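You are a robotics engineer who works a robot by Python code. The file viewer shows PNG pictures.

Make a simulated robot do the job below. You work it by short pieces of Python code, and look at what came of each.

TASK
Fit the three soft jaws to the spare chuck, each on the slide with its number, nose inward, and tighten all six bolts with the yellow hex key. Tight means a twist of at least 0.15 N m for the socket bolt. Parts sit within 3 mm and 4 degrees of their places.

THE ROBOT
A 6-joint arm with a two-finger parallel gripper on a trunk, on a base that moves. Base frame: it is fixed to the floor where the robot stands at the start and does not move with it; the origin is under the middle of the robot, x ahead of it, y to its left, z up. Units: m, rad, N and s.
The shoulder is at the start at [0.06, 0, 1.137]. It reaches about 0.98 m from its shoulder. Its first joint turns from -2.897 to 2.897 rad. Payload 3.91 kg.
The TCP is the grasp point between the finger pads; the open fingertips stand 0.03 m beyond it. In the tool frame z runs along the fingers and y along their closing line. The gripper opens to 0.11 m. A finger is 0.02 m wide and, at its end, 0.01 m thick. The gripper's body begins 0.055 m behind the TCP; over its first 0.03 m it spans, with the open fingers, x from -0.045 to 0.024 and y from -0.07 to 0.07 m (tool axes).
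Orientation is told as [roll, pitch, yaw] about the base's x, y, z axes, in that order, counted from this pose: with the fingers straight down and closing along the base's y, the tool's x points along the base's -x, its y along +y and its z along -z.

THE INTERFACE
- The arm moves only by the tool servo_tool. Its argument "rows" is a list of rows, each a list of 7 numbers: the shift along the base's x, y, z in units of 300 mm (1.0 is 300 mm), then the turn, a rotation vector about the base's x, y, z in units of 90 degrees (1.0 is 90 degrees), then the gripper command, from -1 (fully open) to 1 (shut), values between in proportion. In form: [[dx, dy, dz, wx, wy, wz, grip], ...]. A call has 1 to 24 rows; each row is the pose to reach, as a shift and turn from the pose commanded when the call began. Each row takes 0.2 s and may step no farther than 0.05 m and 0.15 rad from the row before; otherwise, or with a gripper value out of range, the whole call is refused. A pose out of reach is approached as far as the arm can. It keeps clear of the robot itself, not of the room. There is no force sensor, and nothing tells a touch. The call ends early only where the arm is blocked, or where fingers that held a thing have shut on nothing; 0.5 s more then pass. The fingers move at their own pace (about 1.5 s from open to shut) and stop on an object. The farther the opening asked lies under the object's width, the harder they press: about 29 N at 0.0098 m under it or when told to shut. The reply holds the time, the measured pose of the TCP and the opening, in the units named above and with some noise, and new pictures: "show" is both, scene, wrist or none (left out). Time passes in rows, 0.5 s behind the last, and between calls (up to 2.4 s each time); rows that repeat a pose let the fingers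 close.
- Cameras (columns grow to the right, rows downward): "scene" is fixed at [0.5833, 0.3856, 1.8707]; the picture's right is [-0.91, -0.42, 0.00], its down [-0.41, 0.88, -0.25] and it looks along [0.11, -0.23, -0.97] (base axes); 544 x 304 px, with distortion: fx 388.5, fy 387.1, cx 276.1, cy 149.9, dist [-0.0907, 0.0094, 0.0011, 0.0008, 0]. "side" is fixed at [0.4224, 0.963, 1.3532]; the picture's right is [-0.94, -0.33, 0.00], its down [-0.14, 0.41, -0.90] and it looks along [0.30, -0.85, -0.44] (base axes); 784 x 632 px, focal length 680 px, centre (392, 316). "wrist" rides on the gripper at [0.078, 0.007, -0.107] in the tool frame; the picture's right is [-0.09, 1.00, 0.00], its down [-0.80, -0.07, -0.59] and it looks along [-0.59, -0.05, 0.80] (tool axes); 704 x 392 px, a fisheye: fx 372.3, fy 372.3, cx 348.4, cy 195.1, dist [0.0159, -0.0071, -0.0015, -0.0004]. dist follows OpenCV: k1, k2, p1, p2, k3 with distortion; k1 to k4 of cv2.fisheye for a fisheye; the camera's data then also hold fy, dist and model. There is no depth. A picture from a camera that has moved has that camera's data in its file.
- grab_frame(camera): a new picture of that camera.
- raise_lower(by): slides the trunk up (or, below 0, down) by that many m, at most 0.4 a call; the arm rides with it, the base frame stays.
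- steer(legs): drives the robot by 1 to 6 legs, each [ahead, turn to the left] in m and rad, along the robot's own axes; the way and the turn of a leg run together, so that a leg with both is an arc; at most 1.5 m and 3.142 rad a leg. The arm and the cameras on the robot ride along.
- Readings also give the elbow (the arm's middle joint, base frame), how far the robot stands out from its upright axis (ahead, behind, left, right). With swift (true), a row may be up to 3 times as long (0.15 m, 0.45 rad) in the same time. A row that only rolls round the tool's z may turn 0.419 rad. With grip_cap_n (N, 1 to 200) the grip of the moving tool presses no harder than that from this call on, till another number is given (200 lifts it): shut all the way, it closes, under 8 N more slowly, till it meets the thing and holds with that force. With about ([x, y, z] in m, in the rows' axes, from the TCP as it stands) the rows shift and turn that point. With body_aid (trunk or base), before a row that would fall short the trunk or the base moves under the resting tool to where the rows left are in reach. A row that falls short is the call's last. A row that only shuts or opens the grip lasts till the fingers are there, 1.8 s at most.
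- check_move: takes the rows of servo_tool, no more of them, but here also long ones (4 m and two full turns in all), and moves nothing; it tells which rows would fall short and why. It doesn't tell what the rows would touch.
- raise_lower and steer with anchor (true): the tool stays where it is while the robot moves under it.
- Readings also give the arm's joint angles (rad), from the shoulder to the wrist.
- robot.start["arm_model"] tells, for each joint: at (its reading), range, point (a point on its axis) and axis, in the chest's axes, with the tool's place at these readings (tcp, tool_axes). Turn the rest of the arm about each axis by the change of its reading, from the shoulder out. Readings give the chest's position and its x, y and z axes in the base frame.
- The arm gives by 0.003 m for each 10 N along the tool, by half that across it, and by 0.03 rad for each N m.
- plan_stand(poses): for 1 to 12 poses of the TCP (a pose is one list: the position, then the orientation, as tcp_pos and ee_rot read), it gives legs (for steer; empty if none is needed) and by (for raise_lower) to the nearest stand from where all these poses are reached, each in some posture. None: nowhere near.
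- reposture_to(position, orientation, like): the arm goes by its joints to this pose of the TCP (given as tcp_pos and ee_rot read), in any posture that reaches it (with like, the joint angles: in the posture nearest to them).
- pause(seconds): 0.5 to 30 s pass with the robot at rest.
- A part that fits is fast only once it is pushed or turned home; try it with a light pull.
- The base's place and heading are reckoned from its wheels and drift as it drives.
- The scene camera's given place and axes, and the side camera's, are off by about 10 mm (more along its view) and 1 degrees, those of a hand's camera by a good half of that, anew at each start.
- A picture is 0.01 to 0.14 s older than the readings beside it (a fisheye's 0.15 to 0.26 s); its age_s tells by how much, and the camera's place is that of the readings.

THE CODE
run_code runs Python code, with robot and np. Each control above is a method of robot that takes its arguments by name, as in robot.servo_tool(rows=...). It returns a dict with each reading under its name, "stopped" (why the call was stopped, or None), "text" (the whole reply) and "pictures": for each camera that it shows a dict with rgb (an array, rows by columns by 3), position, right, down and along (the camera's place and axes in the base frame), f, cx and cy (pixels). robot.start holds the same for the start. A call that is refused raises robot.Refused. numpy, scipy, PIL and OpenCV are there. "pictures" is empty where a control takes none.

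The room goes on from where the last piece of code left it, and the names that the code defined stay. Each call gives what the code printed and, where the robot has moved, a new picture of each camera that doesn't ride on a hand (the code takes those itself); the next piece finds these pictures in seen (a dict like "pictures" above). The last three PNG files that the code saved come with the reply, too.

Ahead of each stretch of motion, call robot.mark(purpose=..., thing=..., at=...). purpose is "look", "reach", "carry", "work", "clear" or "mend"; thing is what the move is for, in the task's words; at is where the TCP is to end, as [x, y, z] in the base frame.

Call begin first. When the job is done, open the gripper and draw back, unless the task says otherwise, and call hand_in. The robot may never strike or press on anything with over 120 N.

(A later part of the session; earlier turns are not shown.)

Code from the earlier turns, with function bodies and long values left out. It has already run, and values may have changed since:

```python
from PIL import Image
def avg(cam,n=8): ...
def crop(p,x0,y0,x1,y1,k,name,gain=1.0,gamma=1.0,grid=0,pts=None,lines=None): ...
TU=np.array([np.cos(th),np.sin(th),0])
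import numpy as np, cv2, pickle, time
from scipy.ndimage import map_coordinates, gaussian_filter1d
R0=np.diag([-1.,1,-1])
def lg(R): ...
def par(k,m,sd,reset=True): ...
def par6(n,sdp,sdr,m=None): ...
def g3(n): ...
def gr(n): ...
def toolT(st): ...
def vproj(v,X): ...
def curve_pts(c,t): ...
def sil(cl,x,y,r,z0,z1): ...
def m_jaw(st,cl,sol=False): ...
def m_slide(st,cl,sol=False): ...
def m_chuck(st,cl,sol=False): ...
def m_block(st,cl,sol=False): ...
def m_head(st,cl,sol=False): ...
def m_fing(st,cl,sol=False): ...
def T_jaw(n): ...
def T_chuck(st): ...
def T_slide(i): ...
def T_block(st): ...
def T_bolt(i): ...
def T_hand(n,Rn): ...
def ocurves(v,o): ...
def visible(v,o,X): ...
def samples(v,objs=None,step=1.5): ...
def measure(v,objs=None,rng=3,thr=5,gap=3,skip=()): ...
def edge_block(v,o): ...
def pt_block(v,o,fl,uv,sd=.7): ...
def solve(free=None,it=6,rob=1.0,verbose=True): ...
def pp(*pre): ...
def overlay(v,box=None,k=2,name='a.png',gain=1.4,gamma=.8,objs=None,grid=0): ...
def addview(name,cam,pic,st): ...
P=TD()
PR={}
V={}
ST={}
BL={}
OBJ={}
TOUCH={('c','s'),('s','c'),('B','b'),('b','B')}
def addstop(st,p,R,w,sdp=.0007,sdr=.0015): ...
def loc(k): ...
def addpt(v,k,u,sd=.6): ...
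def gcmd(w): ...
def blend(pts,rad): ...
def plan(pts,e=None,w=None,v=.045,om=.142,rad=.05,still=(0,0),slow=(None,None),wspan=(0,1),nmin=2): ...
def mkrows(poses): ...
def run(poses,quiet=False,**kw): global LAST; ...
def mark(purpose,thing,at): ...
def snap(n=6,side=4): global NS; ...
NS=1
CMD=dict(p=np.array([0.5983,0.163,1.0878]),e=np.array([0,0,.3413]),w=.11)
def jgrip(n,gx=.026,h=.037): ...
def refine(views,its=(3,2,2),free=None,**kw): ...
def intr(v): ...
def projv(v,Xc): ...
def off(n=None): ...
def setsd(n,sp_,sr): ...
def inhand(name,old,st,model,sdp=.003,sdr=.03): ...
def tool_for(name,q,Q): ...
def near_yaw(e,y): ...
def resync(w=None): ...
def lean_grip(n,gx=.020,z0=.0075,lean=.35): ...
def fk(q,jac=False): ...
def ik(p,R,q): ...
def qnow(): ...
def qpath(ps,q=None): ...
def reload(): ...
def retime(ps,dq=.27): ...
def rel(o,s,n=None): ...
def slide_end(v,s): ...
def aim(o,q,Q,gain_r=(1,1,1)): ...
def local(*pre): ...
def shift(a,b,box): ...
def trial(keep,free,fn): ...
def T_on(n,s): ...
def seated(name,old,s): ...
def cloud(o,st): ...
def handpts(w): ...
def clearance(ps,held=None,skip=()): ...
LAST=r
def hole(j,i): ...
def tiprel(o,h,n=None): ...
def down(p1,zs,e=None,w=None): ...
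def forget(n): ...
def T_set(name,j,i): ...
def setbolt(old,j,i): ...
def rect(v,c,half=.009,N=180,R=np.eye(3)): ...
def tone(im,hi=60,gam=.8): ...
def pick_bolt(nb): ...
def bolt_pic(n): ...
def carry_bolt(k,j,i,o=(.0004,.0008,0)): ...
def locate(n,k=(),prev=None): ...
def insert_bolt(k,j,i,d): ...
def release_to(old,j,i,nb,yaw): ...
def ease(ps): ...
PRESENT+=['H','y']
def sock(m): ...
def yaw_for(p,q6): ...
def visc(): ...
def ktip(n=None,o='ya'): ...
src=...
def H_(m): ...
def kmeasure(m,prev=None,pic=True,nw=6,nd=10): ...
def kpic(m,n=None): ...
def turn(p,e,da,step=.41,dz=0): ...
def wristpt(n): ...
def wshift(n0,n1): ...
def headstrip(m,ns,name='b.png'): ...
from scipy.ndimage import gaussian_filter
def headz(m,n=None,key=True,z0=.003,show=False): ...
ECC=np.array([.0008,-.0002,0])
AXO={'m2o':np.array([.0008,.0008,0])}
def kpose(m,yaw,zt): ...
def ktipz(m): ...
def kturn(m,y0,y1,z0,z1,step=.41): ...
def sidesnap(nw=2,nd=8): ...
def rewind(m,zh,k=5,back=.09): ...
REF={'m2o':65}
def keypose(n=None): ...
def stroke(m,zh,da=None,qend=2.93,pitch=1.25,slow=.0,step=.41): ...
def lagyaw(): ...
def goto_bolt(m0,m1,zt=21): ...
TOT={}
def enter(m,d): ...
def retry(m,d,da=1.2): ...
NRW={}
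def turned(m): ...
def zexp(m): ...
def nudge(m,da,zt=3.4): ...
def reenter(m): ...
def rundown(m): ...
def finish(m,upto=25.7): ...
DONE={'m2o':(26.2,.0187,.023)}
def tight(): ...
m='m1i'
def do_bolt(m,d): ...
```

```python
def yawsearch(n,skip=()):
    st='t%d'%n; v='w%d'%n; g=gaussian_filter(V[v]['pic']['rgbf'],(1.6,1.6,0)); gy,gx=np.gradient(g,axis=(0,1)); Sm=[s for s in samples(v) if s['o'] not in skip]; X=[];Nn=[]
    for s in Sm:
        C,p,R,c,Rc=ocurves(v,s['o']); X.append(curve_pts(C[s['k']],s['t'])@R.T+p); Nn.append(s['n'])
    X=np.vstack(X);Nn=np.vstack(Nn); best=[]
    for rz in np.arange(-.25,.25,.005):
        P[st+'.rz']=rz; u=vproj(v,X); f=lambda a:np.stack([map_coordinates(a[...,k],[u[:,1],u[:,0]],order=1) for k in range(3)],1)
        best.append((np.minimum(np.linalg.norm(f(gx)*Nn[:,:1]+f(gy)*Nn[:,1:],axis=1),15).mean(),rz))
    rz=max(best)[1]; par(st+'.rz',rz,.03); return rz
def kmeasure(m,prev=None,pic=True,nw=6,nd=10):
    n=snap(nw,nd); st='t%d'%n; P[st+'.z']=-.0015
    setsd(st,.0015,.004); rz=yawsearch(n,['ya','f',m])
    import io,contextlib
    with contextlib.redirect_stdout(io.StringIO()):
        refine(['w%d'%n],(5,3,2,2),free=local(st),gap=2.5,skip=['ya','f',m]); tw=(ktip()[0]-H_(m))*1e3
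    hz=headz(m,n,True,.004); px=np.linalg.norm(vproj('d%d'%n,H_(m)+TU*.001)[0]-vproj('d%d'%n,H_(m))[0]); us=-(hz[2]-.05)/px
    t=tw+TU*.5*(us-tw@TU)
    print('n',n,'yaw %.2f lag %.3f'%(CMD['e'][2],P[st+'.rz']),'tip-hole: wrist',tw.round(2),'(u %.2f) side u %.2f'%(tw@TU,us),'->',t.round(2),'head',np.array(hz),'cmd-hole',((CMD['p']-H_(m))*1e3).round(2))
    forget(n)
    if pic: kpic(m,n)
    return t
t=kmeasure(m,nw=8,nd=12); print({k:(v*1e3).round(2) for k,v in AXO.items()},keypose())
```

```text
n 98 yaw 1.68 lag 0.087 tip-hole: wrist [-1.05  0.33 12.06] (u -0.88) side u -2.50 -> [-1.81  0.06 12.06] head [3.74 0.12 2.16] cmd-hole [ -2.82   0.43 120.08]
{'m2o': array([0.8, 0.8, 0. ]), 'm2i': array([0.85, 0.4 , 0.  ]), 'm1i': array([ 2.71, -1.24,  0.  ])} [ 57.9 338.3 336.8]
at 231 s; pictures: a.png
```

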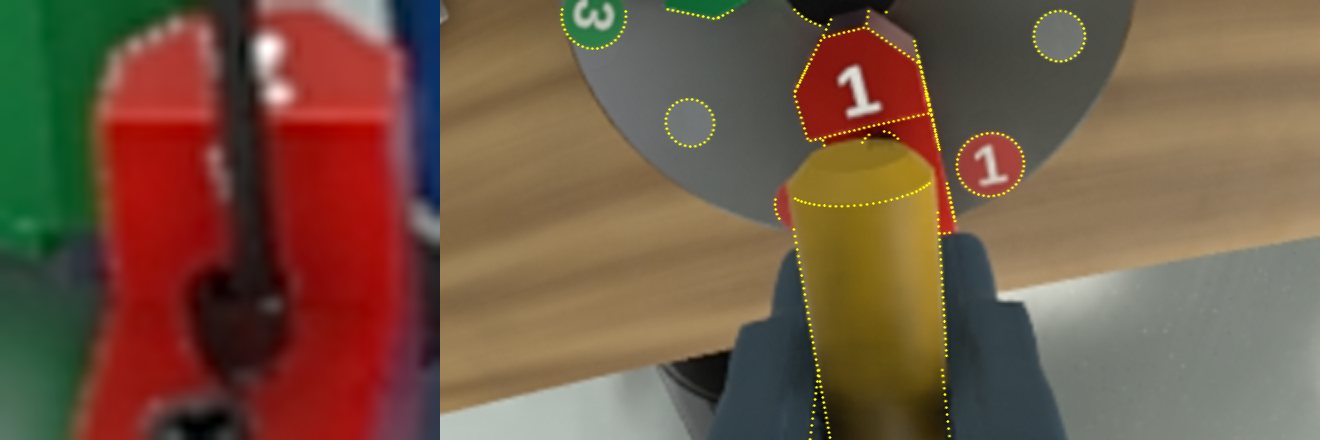

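```python
src=src.replace("def toolT(st): s=ST[st]; return s['p']+g3(st), rv(gr(st))@s['R']","""def toolT(st):
    s=ST[st]
    if 'base' in s: b=s['base']; return s['p']+g3(b), rv([P[b+'.rx'],P[b+'.ry'],P[st+'.rz']])@s['R']
    return s['p']+g3(st), rv(gr(st))@s['R']""")
reload(); OBJ['f']=(m_fing,toolT)
import io,contextlib
KEY='ya'
def refit_key(ns,m,name):
    par6(name,np.array([.001,.0002,.001]),np.array([.015,.015,.004]),np.r_[g3(KEY),gr(KEY)]); OBJ[name]=(m_key,T_hand(name,R0)); TOUCH.update({(name,'f'),('f',name)}); fr=[name]; vs=[]
    with contextlib.redirect_stdout(io.StringIO()):
        for n in ns:
            st='t%d'%n; ST[st]['objs']=[name if o[0]=='y' else o for o in ST[st]['objs']]
            P[st+'.z']=-.0015; setsd(st,.0015,.004); PR[st+'.z']=(-.0015,.0015); yawsearch(n,[name,'f',m])
            refine(['w%d'%n],(5,3,2),free=local(st),gap=2.5,skip=[name,'f',m])
            ST[st+'s']=dict(ST[st],base=st); par(st+'s.rz',0,.01); par(st+'s.w',.0177,.0003); V['d%d'%n]['st']=st+'s'; fr+=[st,st+'s']; vs+=['w%d'%n,('d%d'%n,[name,'f'])]
        refine(vs,(3,2,2),free=local(*fr),gap=2.2,thr=4,skip=[m])
    pp(name); print('tip in tool',(ktip(ns[-1],name)[1]*1e3).round(2))
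    for n in ns: print(n,'yaw %.2f'%ST['t%d'%n]['cmd']['e'][2],((ktip(n,name)[0]-H_(m))*1e3).round(2),'tilt',(OBJ[name][1]('t%d'%n)[1][:2,2]*1e3).round(0),'axis off',((toolT('t%d'%n)[0]+toolT('t%d'%n)[1][:,2]*.11-ST['t%d'%n]['cmd']['p'])[:2]*1e3).round(2)); forget(n)
refit_key([65,66,67,68,69],'m2o','yb')
refit_key([91,93,94],m,'yc')
refit_key([95,96,98],m,'yd')
a=overlay('d98',(240,270,320,415),6,None);b=overlay('d96',(240,270,320,415),6,None);Image.fromarray(np.hstack([a,b])).save('b.png')
```

```text
yb.x -1.02(0.04)  yb.y 0.27(0.03)  yb.z -13.44(0.08)  yb.rx 7.18(1.12)  yb.ry -1.54(0.71)  yb.rz 1.80(1.08)
tip in tool [ -1.21  -0.62 110.38]
65 yaw 3.22 [-0.43  0.53 14.79] tilt [-0. -9.] axis off [1.32 0.8 ]
66 yaw 2.02 [0.11 0.5  8.97] tilt [-8. -6.] axis off [ 0.22 -0.2 ]
67 yaw -2.58 [-0.91 -0.45  7.51] tilt [15. -6.] axis off [0.54 0.51]
68 yaw 2.74 [-0.86  0.64  9.34] tilt [  2. -11.] axis off [0.15 0.9 ]
69 yaw -2.62 [-0.15  0.84  6.5 ] tilt [  8. -10.] axis off [1.2  1.53]
yc.x -0.50(0.04)  yc.y 0.25(0.03)  yc.z -13.73(0.09)  yc.rx 7.66(1.27)  yc.ry -0.22(0.93)  yc.rz -0.97(1.34)
tip in tool [ -0.53  -0.7  110.09]
91 yaw 3.42 [ 0.36 -1.72 14.24] tilt [  7. -10.] axis off [ 1.04 -1.88]
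93 yaw 2.22 [ 0.66  0.23 11.53] tilt [-10. -10.] axis off [ 1.43 -1.38]
94 yaw 1.02 [-1.35 -0.13  9.65] tilt [-4. -0.] axis off [ 1.07 -0.9 ]
yd.x -0.59(0.04)  yd.y 0.25(0.03)  yd.z -13.51(0.09)  yd.rx -7.00(1.17)  yd.ry 2.01(0.85)  yd.rz 2.83(1.30)
tip in tool [ -0.34   1.11 110.31]
95 yaw -2.44 [-0.32  0.95  8.56] tilt [-12.  -9.] axis off [1.07 0.36]
96 yaw 2.88 [-1.54 -1.87 11.61] tilt [0. 2.] axis off [ 1.06 -1.72]
98 yaw 1.68 [-2.28 -0.51 11.77] tilt [4. 1.] axis off [ 1.7  -1.04]
at 231 s; pictures: b.png
```

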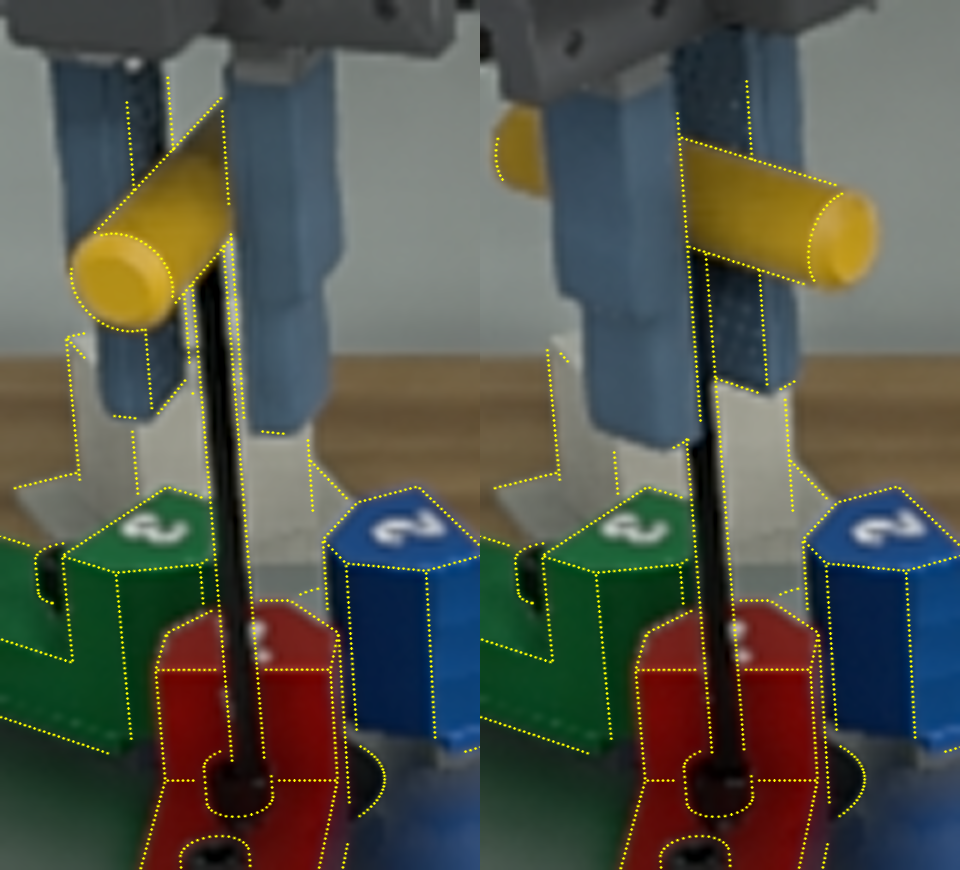

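```python
for k_ in [k_ for k_ in BL if k_[2]=='ya']: del BL[k_]
def adopt(name):
    global ECC
    for a in('x','y','z','rx','ry','rz'): P['ya.'+a]=P[name+'.'+a]
    t=ktip(NS,'ya')[1]; ECC=np.array([-t[0],t[1],0]); print('ECC',ECC*1e3)
adopt('yd'); AXO[m]=np.array([.0013,-.0012,0])
y=CMD['e'][2]; mark('mend','bolt',kpose(m,y,7.5)[0])
run([(CMD['p']+[0,0,.005],CMD['e'],0.),kpose(m,y,13),kpose(m,y,11.5)]+kturn(m,y,y-1.2,10.3,7.5,.2)); n=sidesnap(); print(wshift(REF[m],n),np.array(headz(m,n,z0=.004)))
```

```text
ECC [0.3383 1.1134 0.    ]
9 rows t 233.1 tcp [0.7689, 0.3617, 1.0282] err mm [0.8 0.9 1.8] mrad [  1. -10.  -6.] w 0.0177 q6 0.009 chest z 1.0366
[-2.    2.73] [ 3.52 -0.03  0.29]
at 233 s; pictures: scene, side
```

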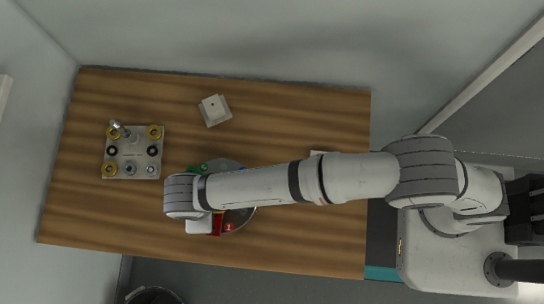

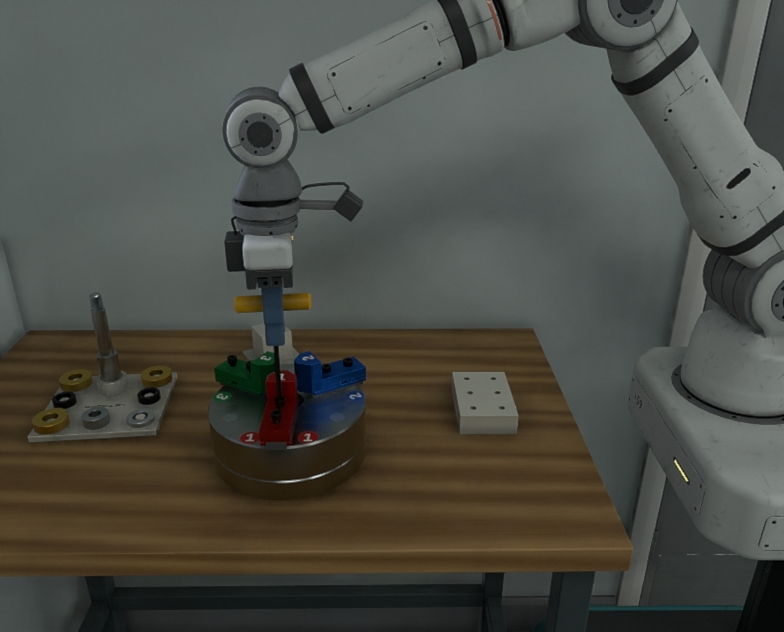

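```python
t=kmeasure(m,nw=6,nd=10)
mark('work','bolt',kpose(m,y,3.5)[0])
ok=retry(m,np.clip(-.6*t[:2],-.7,.7)); print(ok)
```

```text
n 100 yaw 0.48 lag 0.030 tip-hole: wrist [-0.6  -0.11 10.35] (u -0.60) side u -0.28 -> [-0.45 -0.05 10.35] head [ 3.53 -0.05  0.29] cmd-hole [ -1.08   0.06 119.9 ]
7 rows t 234.8 tcp [0.7692, 0.3616, 1.0296] err mm [2.1 0.2 3.2] mrad [-4.  3. -2.] w 0.0177 q6 1.208 chest z 1.0366
retry: wrist off [0.75 2.68] [ 3.04 -0.04 -0.19]
False
at 235 s; pictures: scene, side, a.png
```

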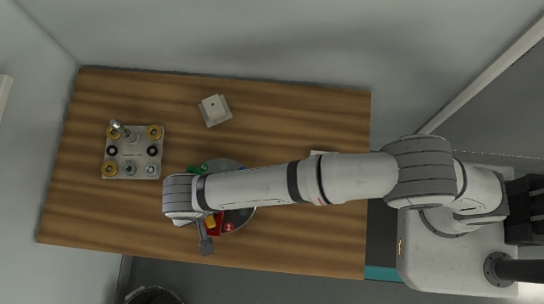

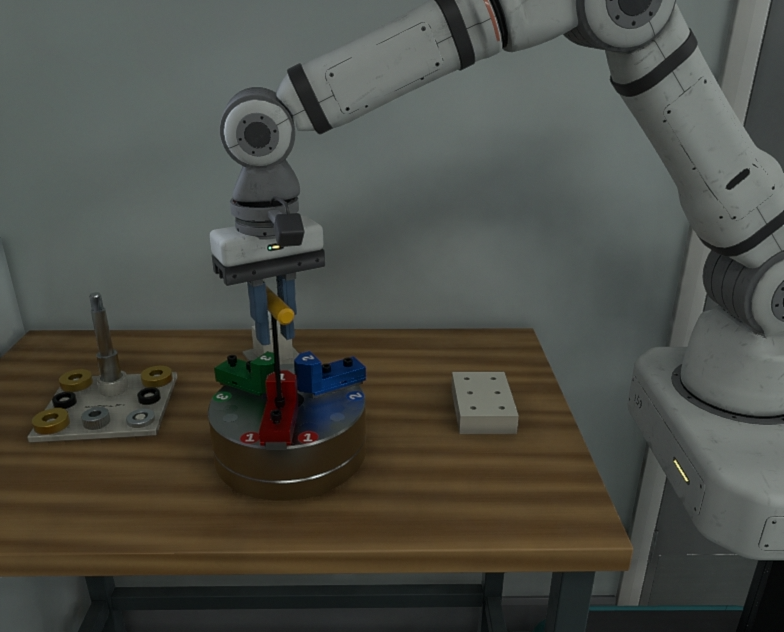

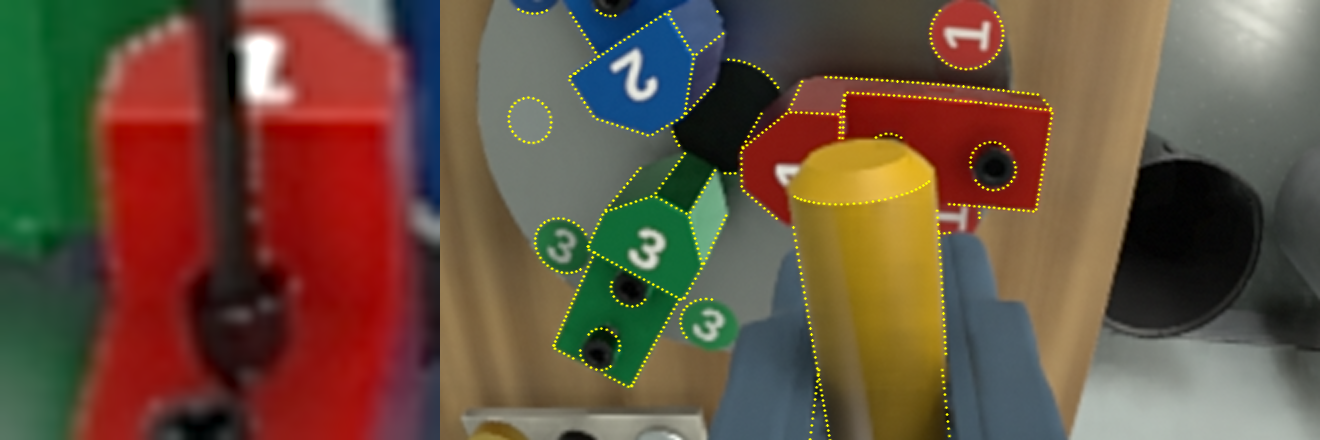

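```python
def hop(m,da,zh):
    y=CMD['e'][2]; top=zh+7.8; y1=y+da
    run([kpose(m,y,top+1.5)]+kturn(m,y,y1,top+2.3,top+2.3)+[kpose(m,y1,top),kpose(m,y1,top-2),kpose(m,y1,top-3.8)])
    n=sidesnap(); w=wshift(REF[m],n); print('hop: wrist off',w,np.array(headz(m,n,z0=zh*1e-3))); return w[1]<2.2
ok=hop(m,.52+np.pi,3.2); print(ok)
```

```text
13 rows t 237.6 tcp [0.7694, 0.3634, 1.0285] err mm [0.7 0.4 2.4] mrad [ 1. -2. -0.] w 0.0177 q6 -2.456 chest z 1.0367
hop: wrist off [-0.64  2.92] [ 3.49 -0.04  0.28]
False
at 238 s; pictures: scene, side
```

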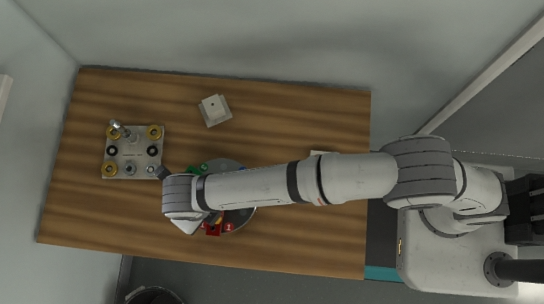

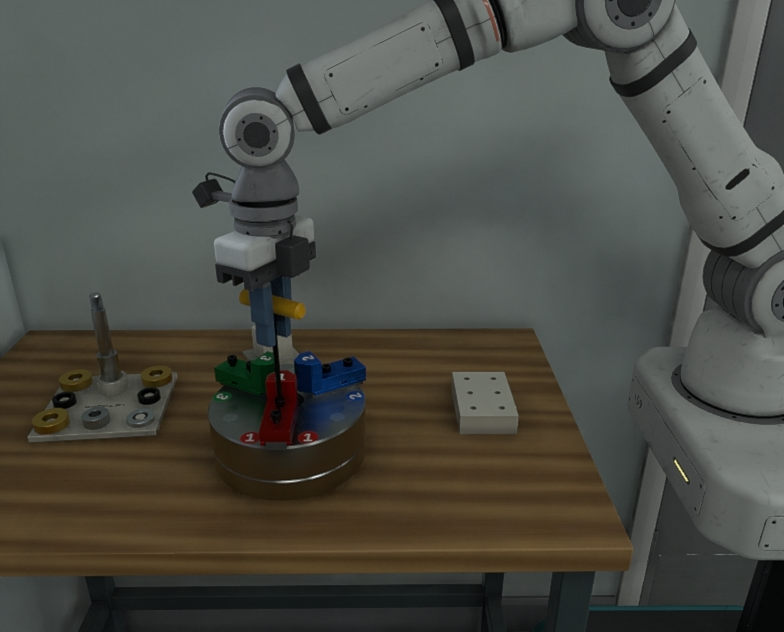

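```python
n=snap(10,16)
refit_key([100,101,n],m,'ye')
headstrip(m,[91,95,98,100,101,n]); print([np.array(headz(m,i,z0=.004)) for i in(91,93,94,95,96,98,100,101,n)])
crop(V['w%d'%n]['pic'],310,40,390,100,12,'a.png',2,.7,pts=vproj('w%d'%n,[H_(m)+[.0062*np.cos(a),.0062*np.sin(a),.0033] for a in np.arange(24)*np.pi/12]));
```

```text
ye.x -0.59(0.04)  ye.y 0.27(0.03)  ye.z -13.77(0.09)  ye.rx -7.64(1.32)  ye.ry -2.18(0.95)  ye.rz 2.51(1.18)
tip in tool [ -0.87   1.21 110.05]
100 yaw 0.48 [-0.18  0.24 10.61] tilt [-5. -8.] axis off [ 0.74 -1.3 ]
101 yaw -0.72 [ 0.49 -0.13 10.21] tilt [-10.  -5.] axis off [ 1.07 -1.16]
103 yaw 2.95 [-0.33 -0.54 10.01] tilt [4. 6.] axis off [ 1.23 -1.78]
[array([ 5.4 ,  0.14, -0.06]), array([ 5.2 ,  0.1 , -0.35]), array([4.96, 0.12, 0.18]), array([4.15, 0.1 , 0.48]), array([4.05, 0.09, 1.93]), array([3.74, 0.12, 2.16]), array([ 3.53, -0.05,  0.29]), array([ 3.05, -0.04, -0.18]), array([ 3.51, -0.03,  0.29])]
at 238 s; pictures: b.png, a.png
```

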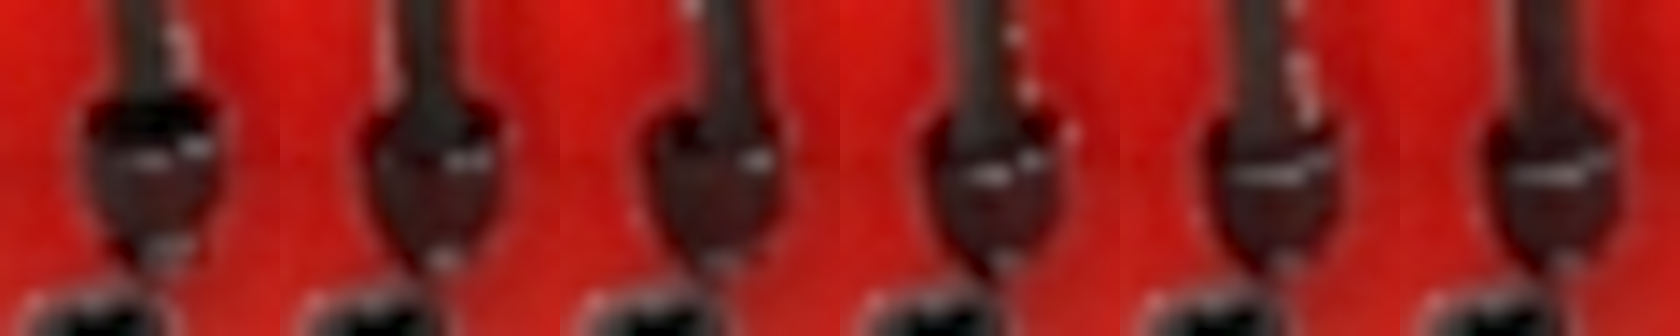

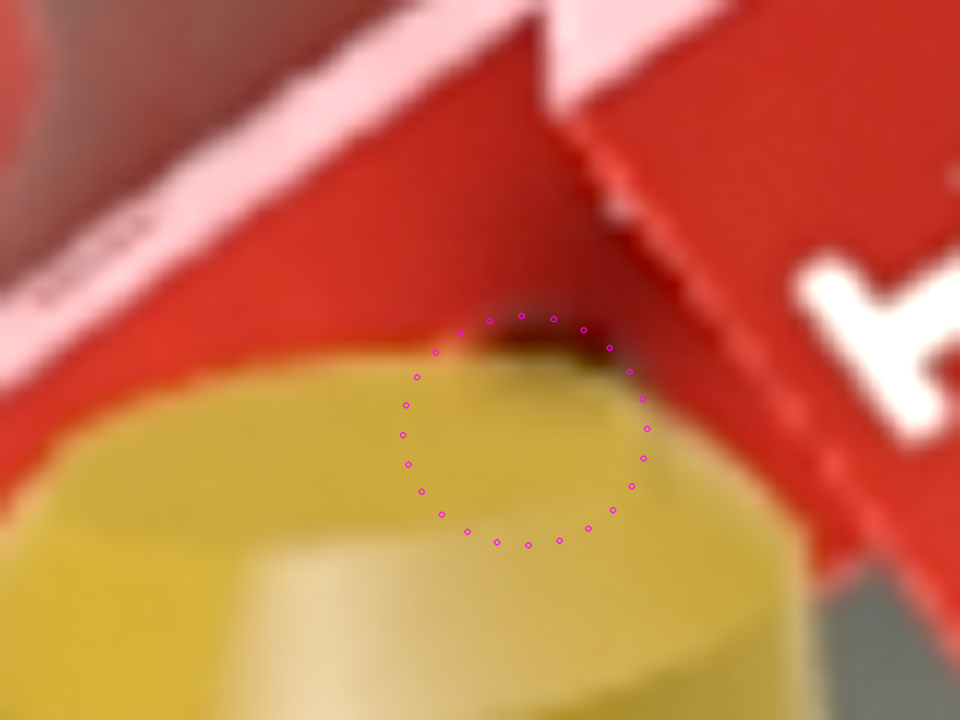

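```python
adopt('ye'); AXO[m]=np.array([.0010,-.0015,0])
def tap(m,da,zh):
    y=CMD['e'][2]; top=zh+7.8; y1=y+da
    run([kpose(m,y,top)]+kturn(m,y,y1,top+.3,top+.3)+[kpose(m,y1,top-1.8),kpose(m,y1,top-3.8)])
    n=sidesnap(); w=wshift(REF[m],n); print('tap: wrist off',w,np.array(headz(m,n,z0=zh*1e-3))); return w[1]<2.0
ok=tap(m,-.26,3.3); print(ok)
```

```text
ECC [0.8651 1.2126 0.    ]
4 rows t 238.6 tcp [0.7694, 0.3632, 1.0283] err mm [-0.1  0.2  2.1] mrad [ 0. -4. -2.] w 0.0177 q6 -2.192 chest z 1.0367
tap: wrist off [-1.86  2.71] [3.46 0.05 0.34]
False
at 239 s; pictures: scene, side
```

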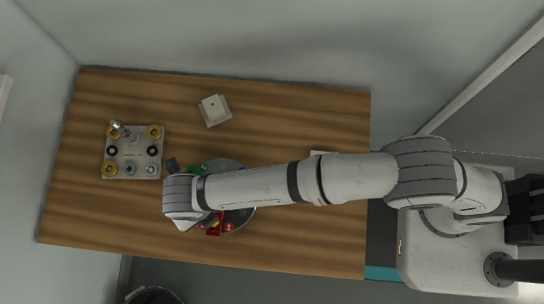

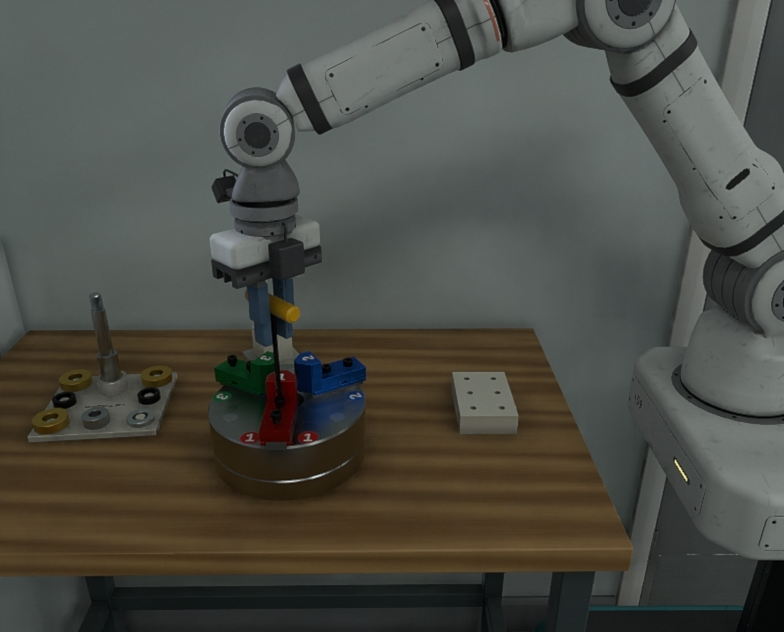

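```python
AXO[m]-=TU*.0002
ok=tap(m,-.52,3.4); print(ok)
```

```text
5 rows t 239.8 tcp [0.7712, 0.3624, 1.0292] err mm [1.4 0.1 2.9] mrad [-1. -4. -2.] w 0.0177 q6 -1.676 chest z 1.0371
tap: wrist off [-0.96  3.98] [ 3.53 -0.01 -0.62]
False
at 240 s; pictures: scene, side
```

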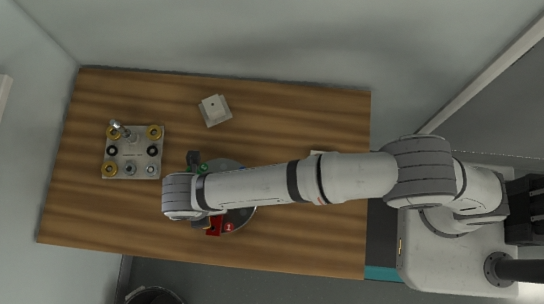

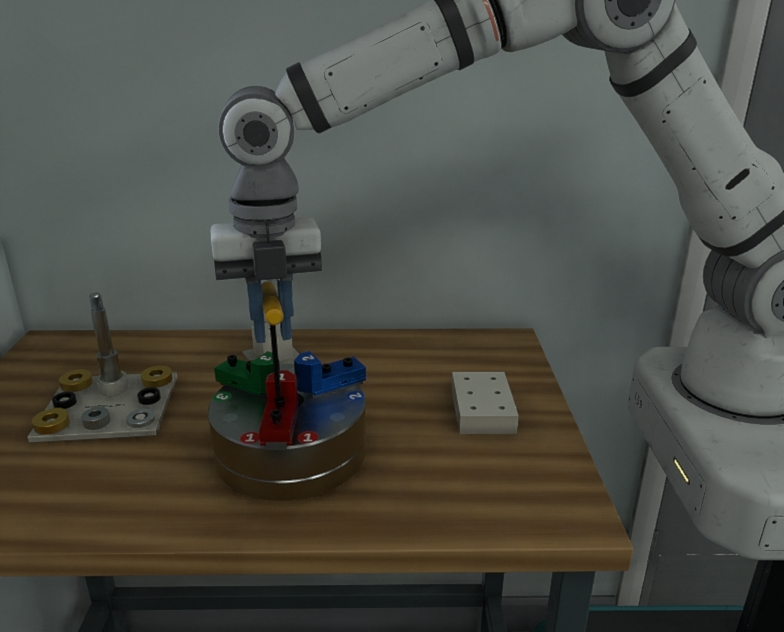

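```python
t=kmeasure(m,nw=6,nd=10)
AXO[m]+=np.r_[np.clip(.7*t[:2],-.7,.7),0]*1e-3
ok=tap(m,-.40,3.4); print(ok)
```

```text
n 106 yaw 2.17 lag 0.000 tip-hole: wrist [ 0.86 -0.54 11.2 ] (u 0.63) side u 0.79 -> [ 0.93 -0.52 11.2 ] head [ 3.51 -0.02 -0.62] cmd-hole [  0.68   1.53 119.8 ]
4 rows t 240.9 tcp [0.7687, 0.3625, 1.0251] err mm [-0.3  0.4 -1.2] mrad [-2. -5.  5.] w 0.0177 q6 -1.281 chest z 1.0365
tap: wrist off [-0.86 -0.81] [3.34 0.01 0.21]
True
at 241 s; pictures: scene, side, a.png
```

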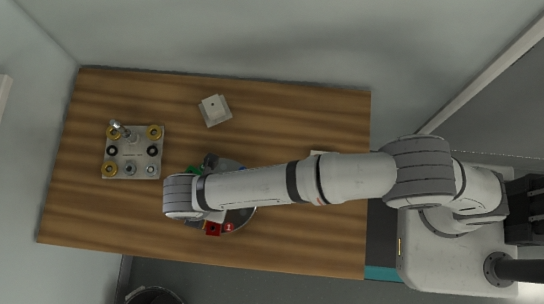

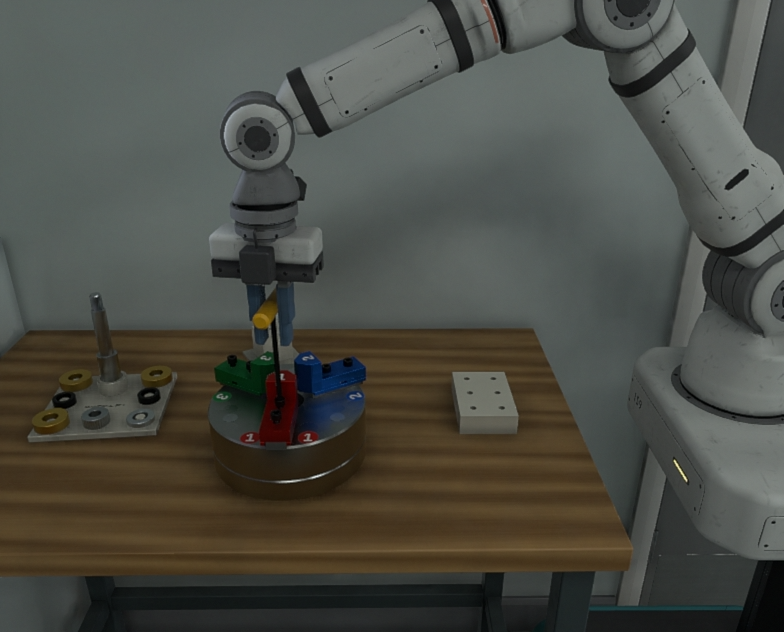

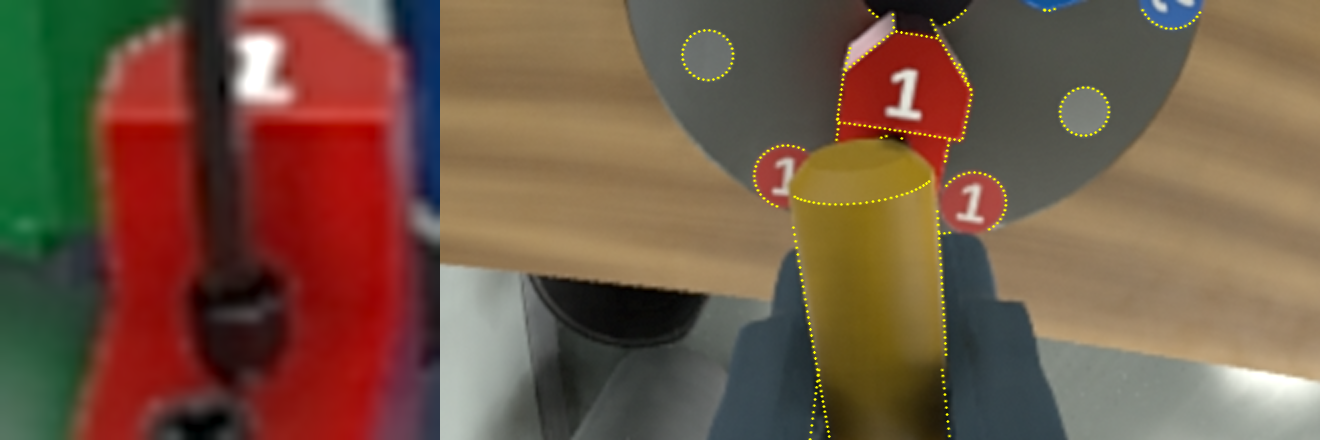

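```python
def turned(m): return TOT[m]-CMD['e'][2]+NRW.get(m,0)*np.pi/3
NRW[m]=0; TOT[m]=9.3+CMD['e'][2]
def reenter(m,k=5):
    w=rewind(m,zexp(m),k); NRW[m]=NRW.get(m,0)+k; ok=w[1]<2.0
    for i in range(2):
        if ok: break
        t=kmeasure(m,nw=6,nd=10); AXO[m]+=np.r_[np.clip(.7*t[:2],-1,1),0]*1e-3; ok=tap(m,0,zexp(m)+.2)
    assert ok,'not in'
def complete(m,upto=25.8):
    while True:
        room=2.94-LAST['joint angles'][-1]; rem=upto-turned(m)
        if rem>.1 and room>.1: stroke(m,zexp(m),da=min(rem,room),step=.41 if rem>room else .36); print('   turned %.2f expected z %.2f'%(turned(m),zexp(m)))
        elif room>.1: nudge(m,min(.28,room+.03))
        else: reenter(m,int(min(5,np.ceil((max(rem,0)+.9)/1.047))))
        if tight(): break
        assert turned(m)<28.5
    n=snap(6,8); print('TIGHT',m,'turned %.2f'%turned(m),np.array(headz(m,n,z0=.0003)),wshift(REF[m],n)); kpic(m); DONE[m]=(turned(m),LAST['grip_width'],lagyaw())
complete(m,25.5)
```

```text
11 rows t 243.6 tcp [0.7703, 0.365, 1.0241] err mm [ 2.7  0.8 -0.6] mrad [-3.  2.  1.] w 0.0177 q6 2.946 chest z 1.0366
turned 4.22 head z [2.57 0.07 0.26] wrist off [1.54 0.37] key [ 45.8 353.3 347.2]
   turned 13.52 expected z 2.36
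18 rows t 247.5 tcp [0.7705, 0.3647, 1.0244] err mm [ 1.7  1.1 -0.6] mrad [-3. -6. -5.] w 0.0177 q6 -2.37 chest z 1.0365
re-entered: wrist off [-1.31 -0.17]
13 rows t 250.6 tcp [0.7687, 0.3654, 1.0225] err mm [ 1.1  1.2 -1.2] mrad [-1.  2.  3.] w 0.0177 q6 2.929 chest z 1.0365
turned 5.31 head z [1.36 0.05 0.21] wrist off [0.02 0.43] key [ 46.1 352.9 347.1]
   turned 18.74 expected z 1.32
18 rows t 254.4 tcp [0.7712, 0.3643, 1.0241] err mm [2.4 0.6 0.1] mrad [ 5. -6.  1.] w 0.0177 q6 -2.398 chest z 1.0365
re-entered: wrist off [-1.2   0.76]
14 rows t 257.7 tcp [0.7698, 0.3656, 1.0229] err mm [2.2 1.4 0.3] mrad [-1. -2. -5.] w 0.0177 q6 2.95 chest z 1.0365
turned 5.34 head z [-0.11  0.08  0.29] wrist off [0.33 0.38] key [ 47.2 353.1 347.2]
   turned 23.99 expected z 0.28
13 rows t 260.4 tcp [0.7684, 0.3626, 1.0267] err mm [0.5 1.4 3.8] mrad [ 4. -1.  0.] w 0.0177 q6 -0.295 chest z 1.037
re-entered: wrist off [-0.23  4.6 ]
n 114 yaw 0.78 lag 0.002 tip-hole: wrist [-1.27  0.68  8.7 ] (u -0.97) side u 0.04 -> [-0.8   0.85  8.7 ] head [-0.15  0.1   0.02] cmd-hole [ -1.23   0.46 116.48]
3 rows t 261.3 tcp [0.7692, 0.3608, 1.0273] err mm [0.7 0.2 3.9] mrad [ 6. -4.  0.] w 0.0177 q6 -0.297 chest z 1.037
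tap: wrist off [-1.13  4.29] [-0.05  0.06 -0.27]
n 116 yaw 0.78 lag 0.004 tip-hole: wrist [-0.14 -0.03  8.74] (u -0.14) side u 0.35 -> [0.1  0.05 8.74] head [-0.05  0.06 -0.25] cmd-hole [ -0.67  -0.14 116.9 ]
3 rows t 262.1 tcp [0.769, 0.3611, 1.0273] err mm [0.6 0.5 3.9] mrad [ 2. -5. -2.] w 0.0177 q6 -0.293 chest z 1.037
tap: wrist off [-1.29  3.94] [-0.05  0.07 -0.34]
Traceback (most recent call last):
  File "code89", line 19, in <module>
    complete(m,25.5)
    ~~~~~~~~^^^^^^^^
  File "code89", line 15, in complete
    else: reenter(m,int(min(5,np.ceil((max(rem,0)+.9)/1.047))))
          ~~~~~~~^^^^^^^^^^^^^^^^^^^^^^^^^^^^^^^^^^^^^^^^^^^^^^
  File "code89", line 9, in reenter
    assert ok,'not in'
           ^^
AssertionError: not in
at 262 s; pictures: scene, side, a.png
```

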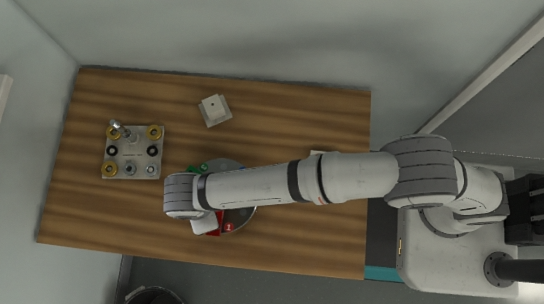

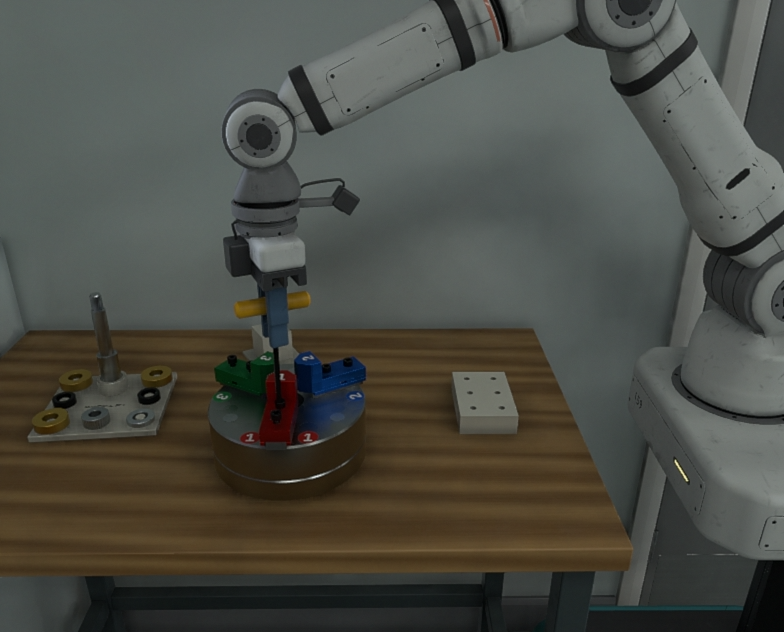

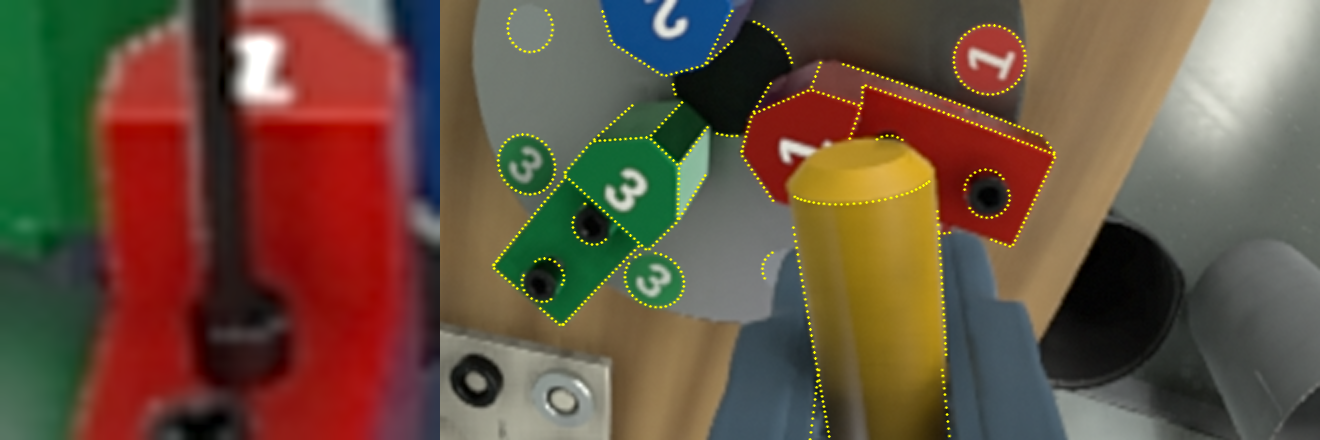

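```python
print(NS,[(i,round(ST['t%d'%i]['cmd']['e'][2],2)) for i in range(106,NS+1)])
n=snap(8,16)
refit_key([107,108,109],m,'yf'); refit_key([110,111,112],m,'yg'); refit_key([112,114,n],m,'yh')
addview('s%d'%n,'scene',avg('scene',8),'t%ds'%n)
a=overlay('d%d'%n,(240,270,320,415),7,None);b=overlay('d112',(240,270,320,415),7,None);Image.fromarray(np.hstack([a,b])).save('b.png')
headstrip(m,[111,112,114,116,n],'a.png')
```

```text
117 [(106, np.float64(2.17)), (107, np.float64(1.77)), (108, np.float64(-2.46)), (109, np.float64(2.87)), (110, np.float64(-2.44)), (111, np.float64(2.89)), (112, np.float64(-2.45)), (113, np.float64(0.78)), (114, np.float64(0.78)), (115, np.float64(0.78)), (116, np.float64(0.78)), (117, np.float64(0.78))]
yf.x -0.74(0.04)  yf.y 0.22(0.03)  yf.z -13.22(0.09)  yf.rx -9.59(1.15)  yf.ry -4.50(0.87)  yf.rz 3.88(1.33)
tip in tool [ -1.3    1.41 110.59]
107 yaw 1.77 [-0.45  0.25  7.08] tilt [ 8. -2.] axis off [ 1.29 -2.06]
108 yaw -2.46 [0.03 0.09 5.97] tilt [-2.  7.] axis off [ 1.6  -1.41]
109 yaw 2.87 [-0.07 -0.07  6.54] tilt [ 1. 11.] axis off [ 1.87 -1.94]
yg.x -0.66(0.04)  yg.y 0.23(0.03)  yg.z -13.33(0.08)  yg.rx -21.30(1.77)  yg.ry -9.54(0.72)  yg.rz 4.24(1.32)
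tip in tool [ -1.84   2.86 110.46]
110 yaw -2.44 [ 0.32 -0.18  5.38] tilt [-14.  19.] axis off [ 1.27 -0.25]
111 yaw 2.89 [-0.2  -0.75  6.  ] tilt [11. 14.] axis off [ 2.63 -1.33]
112 yaw -2.45 [ 0.56 -0.71  4.18] tilt [-9. 21.] axis off [ 1.57 -0.77]
yh.x -0.57(0.05)  yh.y 0.20(0.03)  yh.z -13.58(0.08)  yh.rx -9.29(9.10)  yh.ry -8.44(1.70)  yh.rz 3.99(1.31)
tip in tool [ -1.62   1.35 110.23]
112 yaw -2.45 [-0.3   0.54  4.32] tilt [-2. 11.] axis off [ 1.56 -0.79]
114 yaw 0.78 [-0.81  1.31  8.56] tilt [  0. -12.] axis off [ 0.22 -1.24]
118 yaw 0.78 [0.32 0.52 8.49] tilt [ -2. -15.] axis off [ 0.86 -1.41]
at 262 s; pictures: b.png, a.png
```

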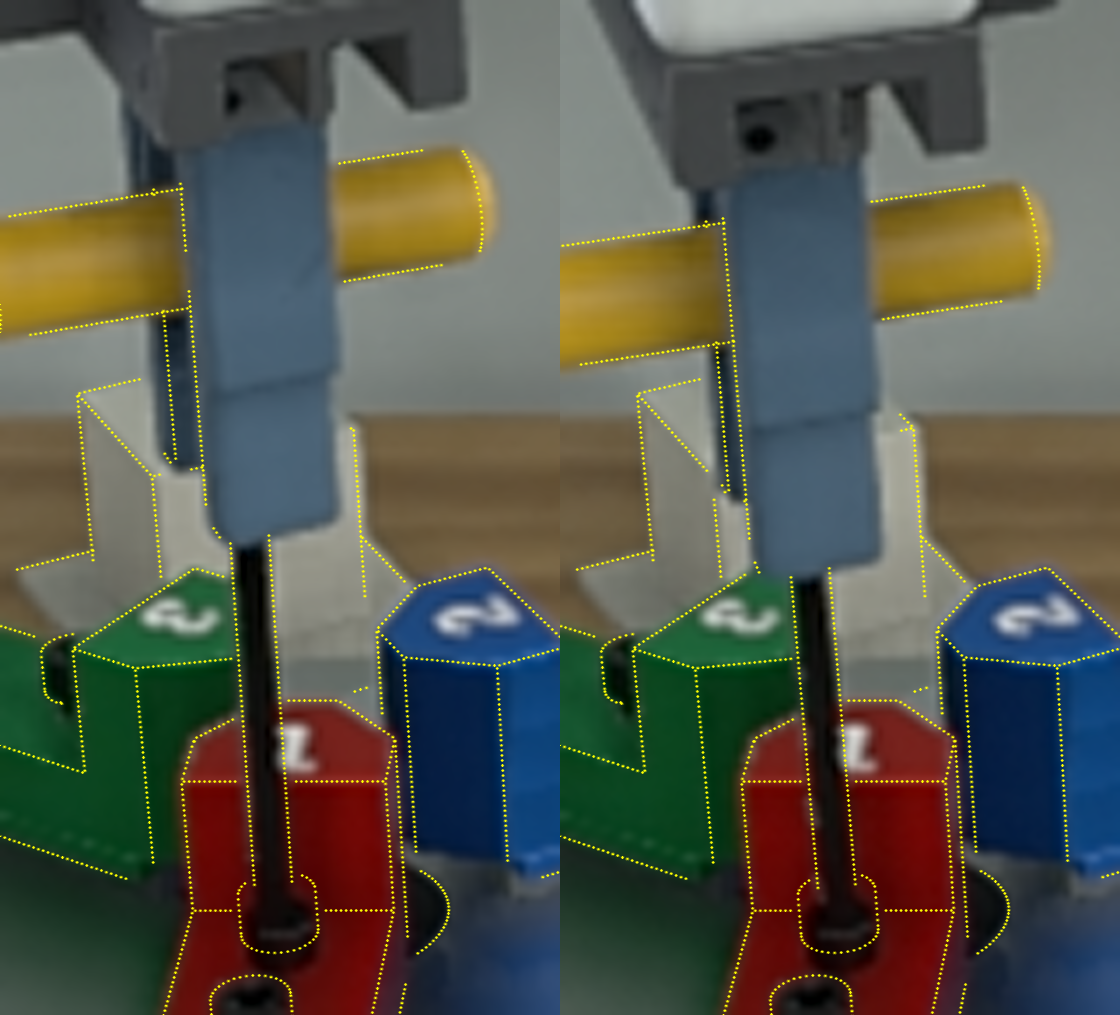

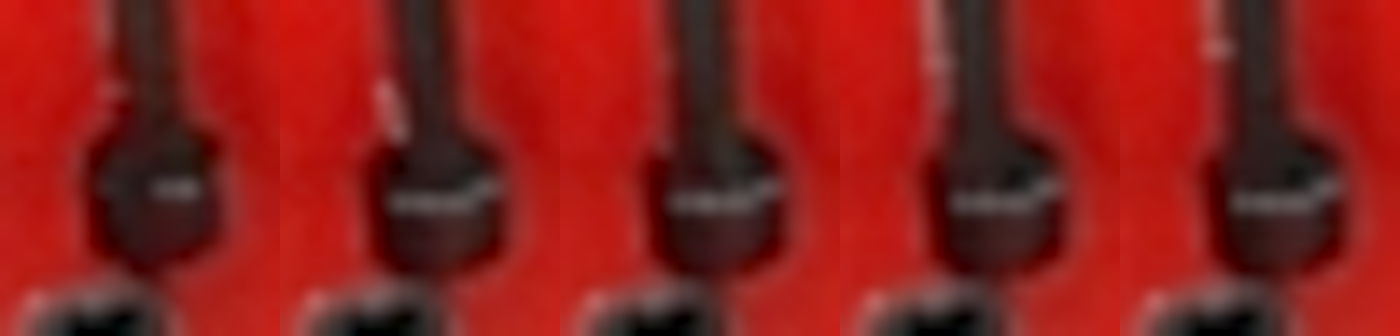

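```python
def set_tip(x,y):
    global ECC
    t=ktip(NS,'ya')[1]; P['ya.ry']+=(x-t[0])/P['yL']; P['ya.rx']-=(y-t[1])/P['yL']; ECC=np.array([-x,y,0])
def tip_from_socket(m,n=None):
    n=n or NS; st='t%d'%n; P[st+'.z']=-.0015; setsd(st,.0015,.004); PR[st+'.z']=(-.0015,.001); yawsearch(n,['ya','f',m])
    with contextlib.redirect_stdout(io.StringIO()): refine(['w%d'%n],(5,3,2,2),free=local(st),gap=2.5,skip=['ya','f',m])
    forget(n); a,A=toolT(st); l=(np.r_[H_(m)[:2],ktip(n)[0][2]]-a)@A; return l[:2]
def sidesnap(nw=4,nd=8): return snap(nw,nd)
def stroke(m,zh,da=None,qend=2.93,pitch=1.25,step=.41):
    global ECC
    y=CMD['e'][2]; da=(qend-LAST['joint angles'][-1]) if da is None else da; z0=ktipz(m); z1=max(zh-pitch*da/6.283,0)+7.8-4.3
    E0=ECC.copy(); e=np.linalg.norm(E0); E1=E0*(1-min(.5,.0009/e)*min(da/5,1)); k=int(np.ceil(da/step)); ps=[]
    for i in range(1,k+1): ECC=E0+(E1-E0)*min(1,2*i/k); ps.append(kpose(m,y-da*i/k,z0+(z1-z0)*i/k))
    run(ps); n=sidesnap(); z=headz(m,n,z0=max(zh-1,.2)*1e-3); l=tip_from_socket(m); global TIPL; TIPL=l
    print('turned %.2f head z'%da,np.array(z),'wrist off',wshift(REF[m],n),'tip in tool',(l*1e3).round(2),'used',(ECC[:2]*[-1e3,1e3]).round(2)); return z[0]
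def rewind(m,zh,k=5,back=.085):
    y=CMD['e'][2]; top=zh+7.8; y1=y+back+k*np.pi/3
    assert np.linalg.norm(TIPL-ECC[:2]*[-1,1])<.0022; set_tip(*TIPL)
    ps=[kpose(m,y+back,ktipz(m)+1.5),kpose(m,y+back,top+3)]+kturn(m,y+back,y1,top+3.5,top+3)+[kpose(m,y1,top+.5),kpose(m,y1,top-2),kpose(m,y1,top-4)]
    run(ps); n=sidesnap(); w=wshift(REF[m],n); print('re-entered: wrist off',w); return w
ST['t%d'%NS]['objs']=list(PRESENT)
set_tip(-.00165,.002); AXO[m]=np.array([.00107,-.0015,0])
ok=tap(m,0,.5); print(ok)
if ok: complete(m,25.5)
```

```text
3 rows t 263.1 tcp [0.7691, 0.3598, 1.0237] err mm [0.8 0.1 0.3] mrad [ 1. -4. -2.] w 0.0177 q6 -0.291 chest z 1.0369
tap: wrist off [-0.97  0.46] [-0.33  0.06  0.52]
True
5 rows t 264.6 tcp [0.7671, 0.3615, 1.0224] err mm [ 1.3 -0.6  0. ] mrad [ 1.  8. -2.] w 0.0177 q6 1.311 chest z 1.037
turned 1.60 head z [-0.69 -0.07  0.22] wrist off [0.9  1.26] tip in tool [-1.96  2.26] used [-1.47  1.78]
   turned 25.50 expected z 0.00
turned 25.78 w 0.0177 lag 4 err [1.5 0.5 0.5] q6 1.585
turned 26.06 w 0.0177 lag 5 err [1.6 0.3 0.4] q6 1.862
turned 26.34 w 0.0177 lag 13 err [0.5 0.3 0.9] q6 2.138
turned 26.62 w 0.0178 lag 17 err [0.2 0.1 0.9] q6 2.412
TIGHT m1i turned 26.62 [-0.77 -0.03 -0.14] [-0.09  1.21]
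at 267 s; pictures: scene, side, a.png
```

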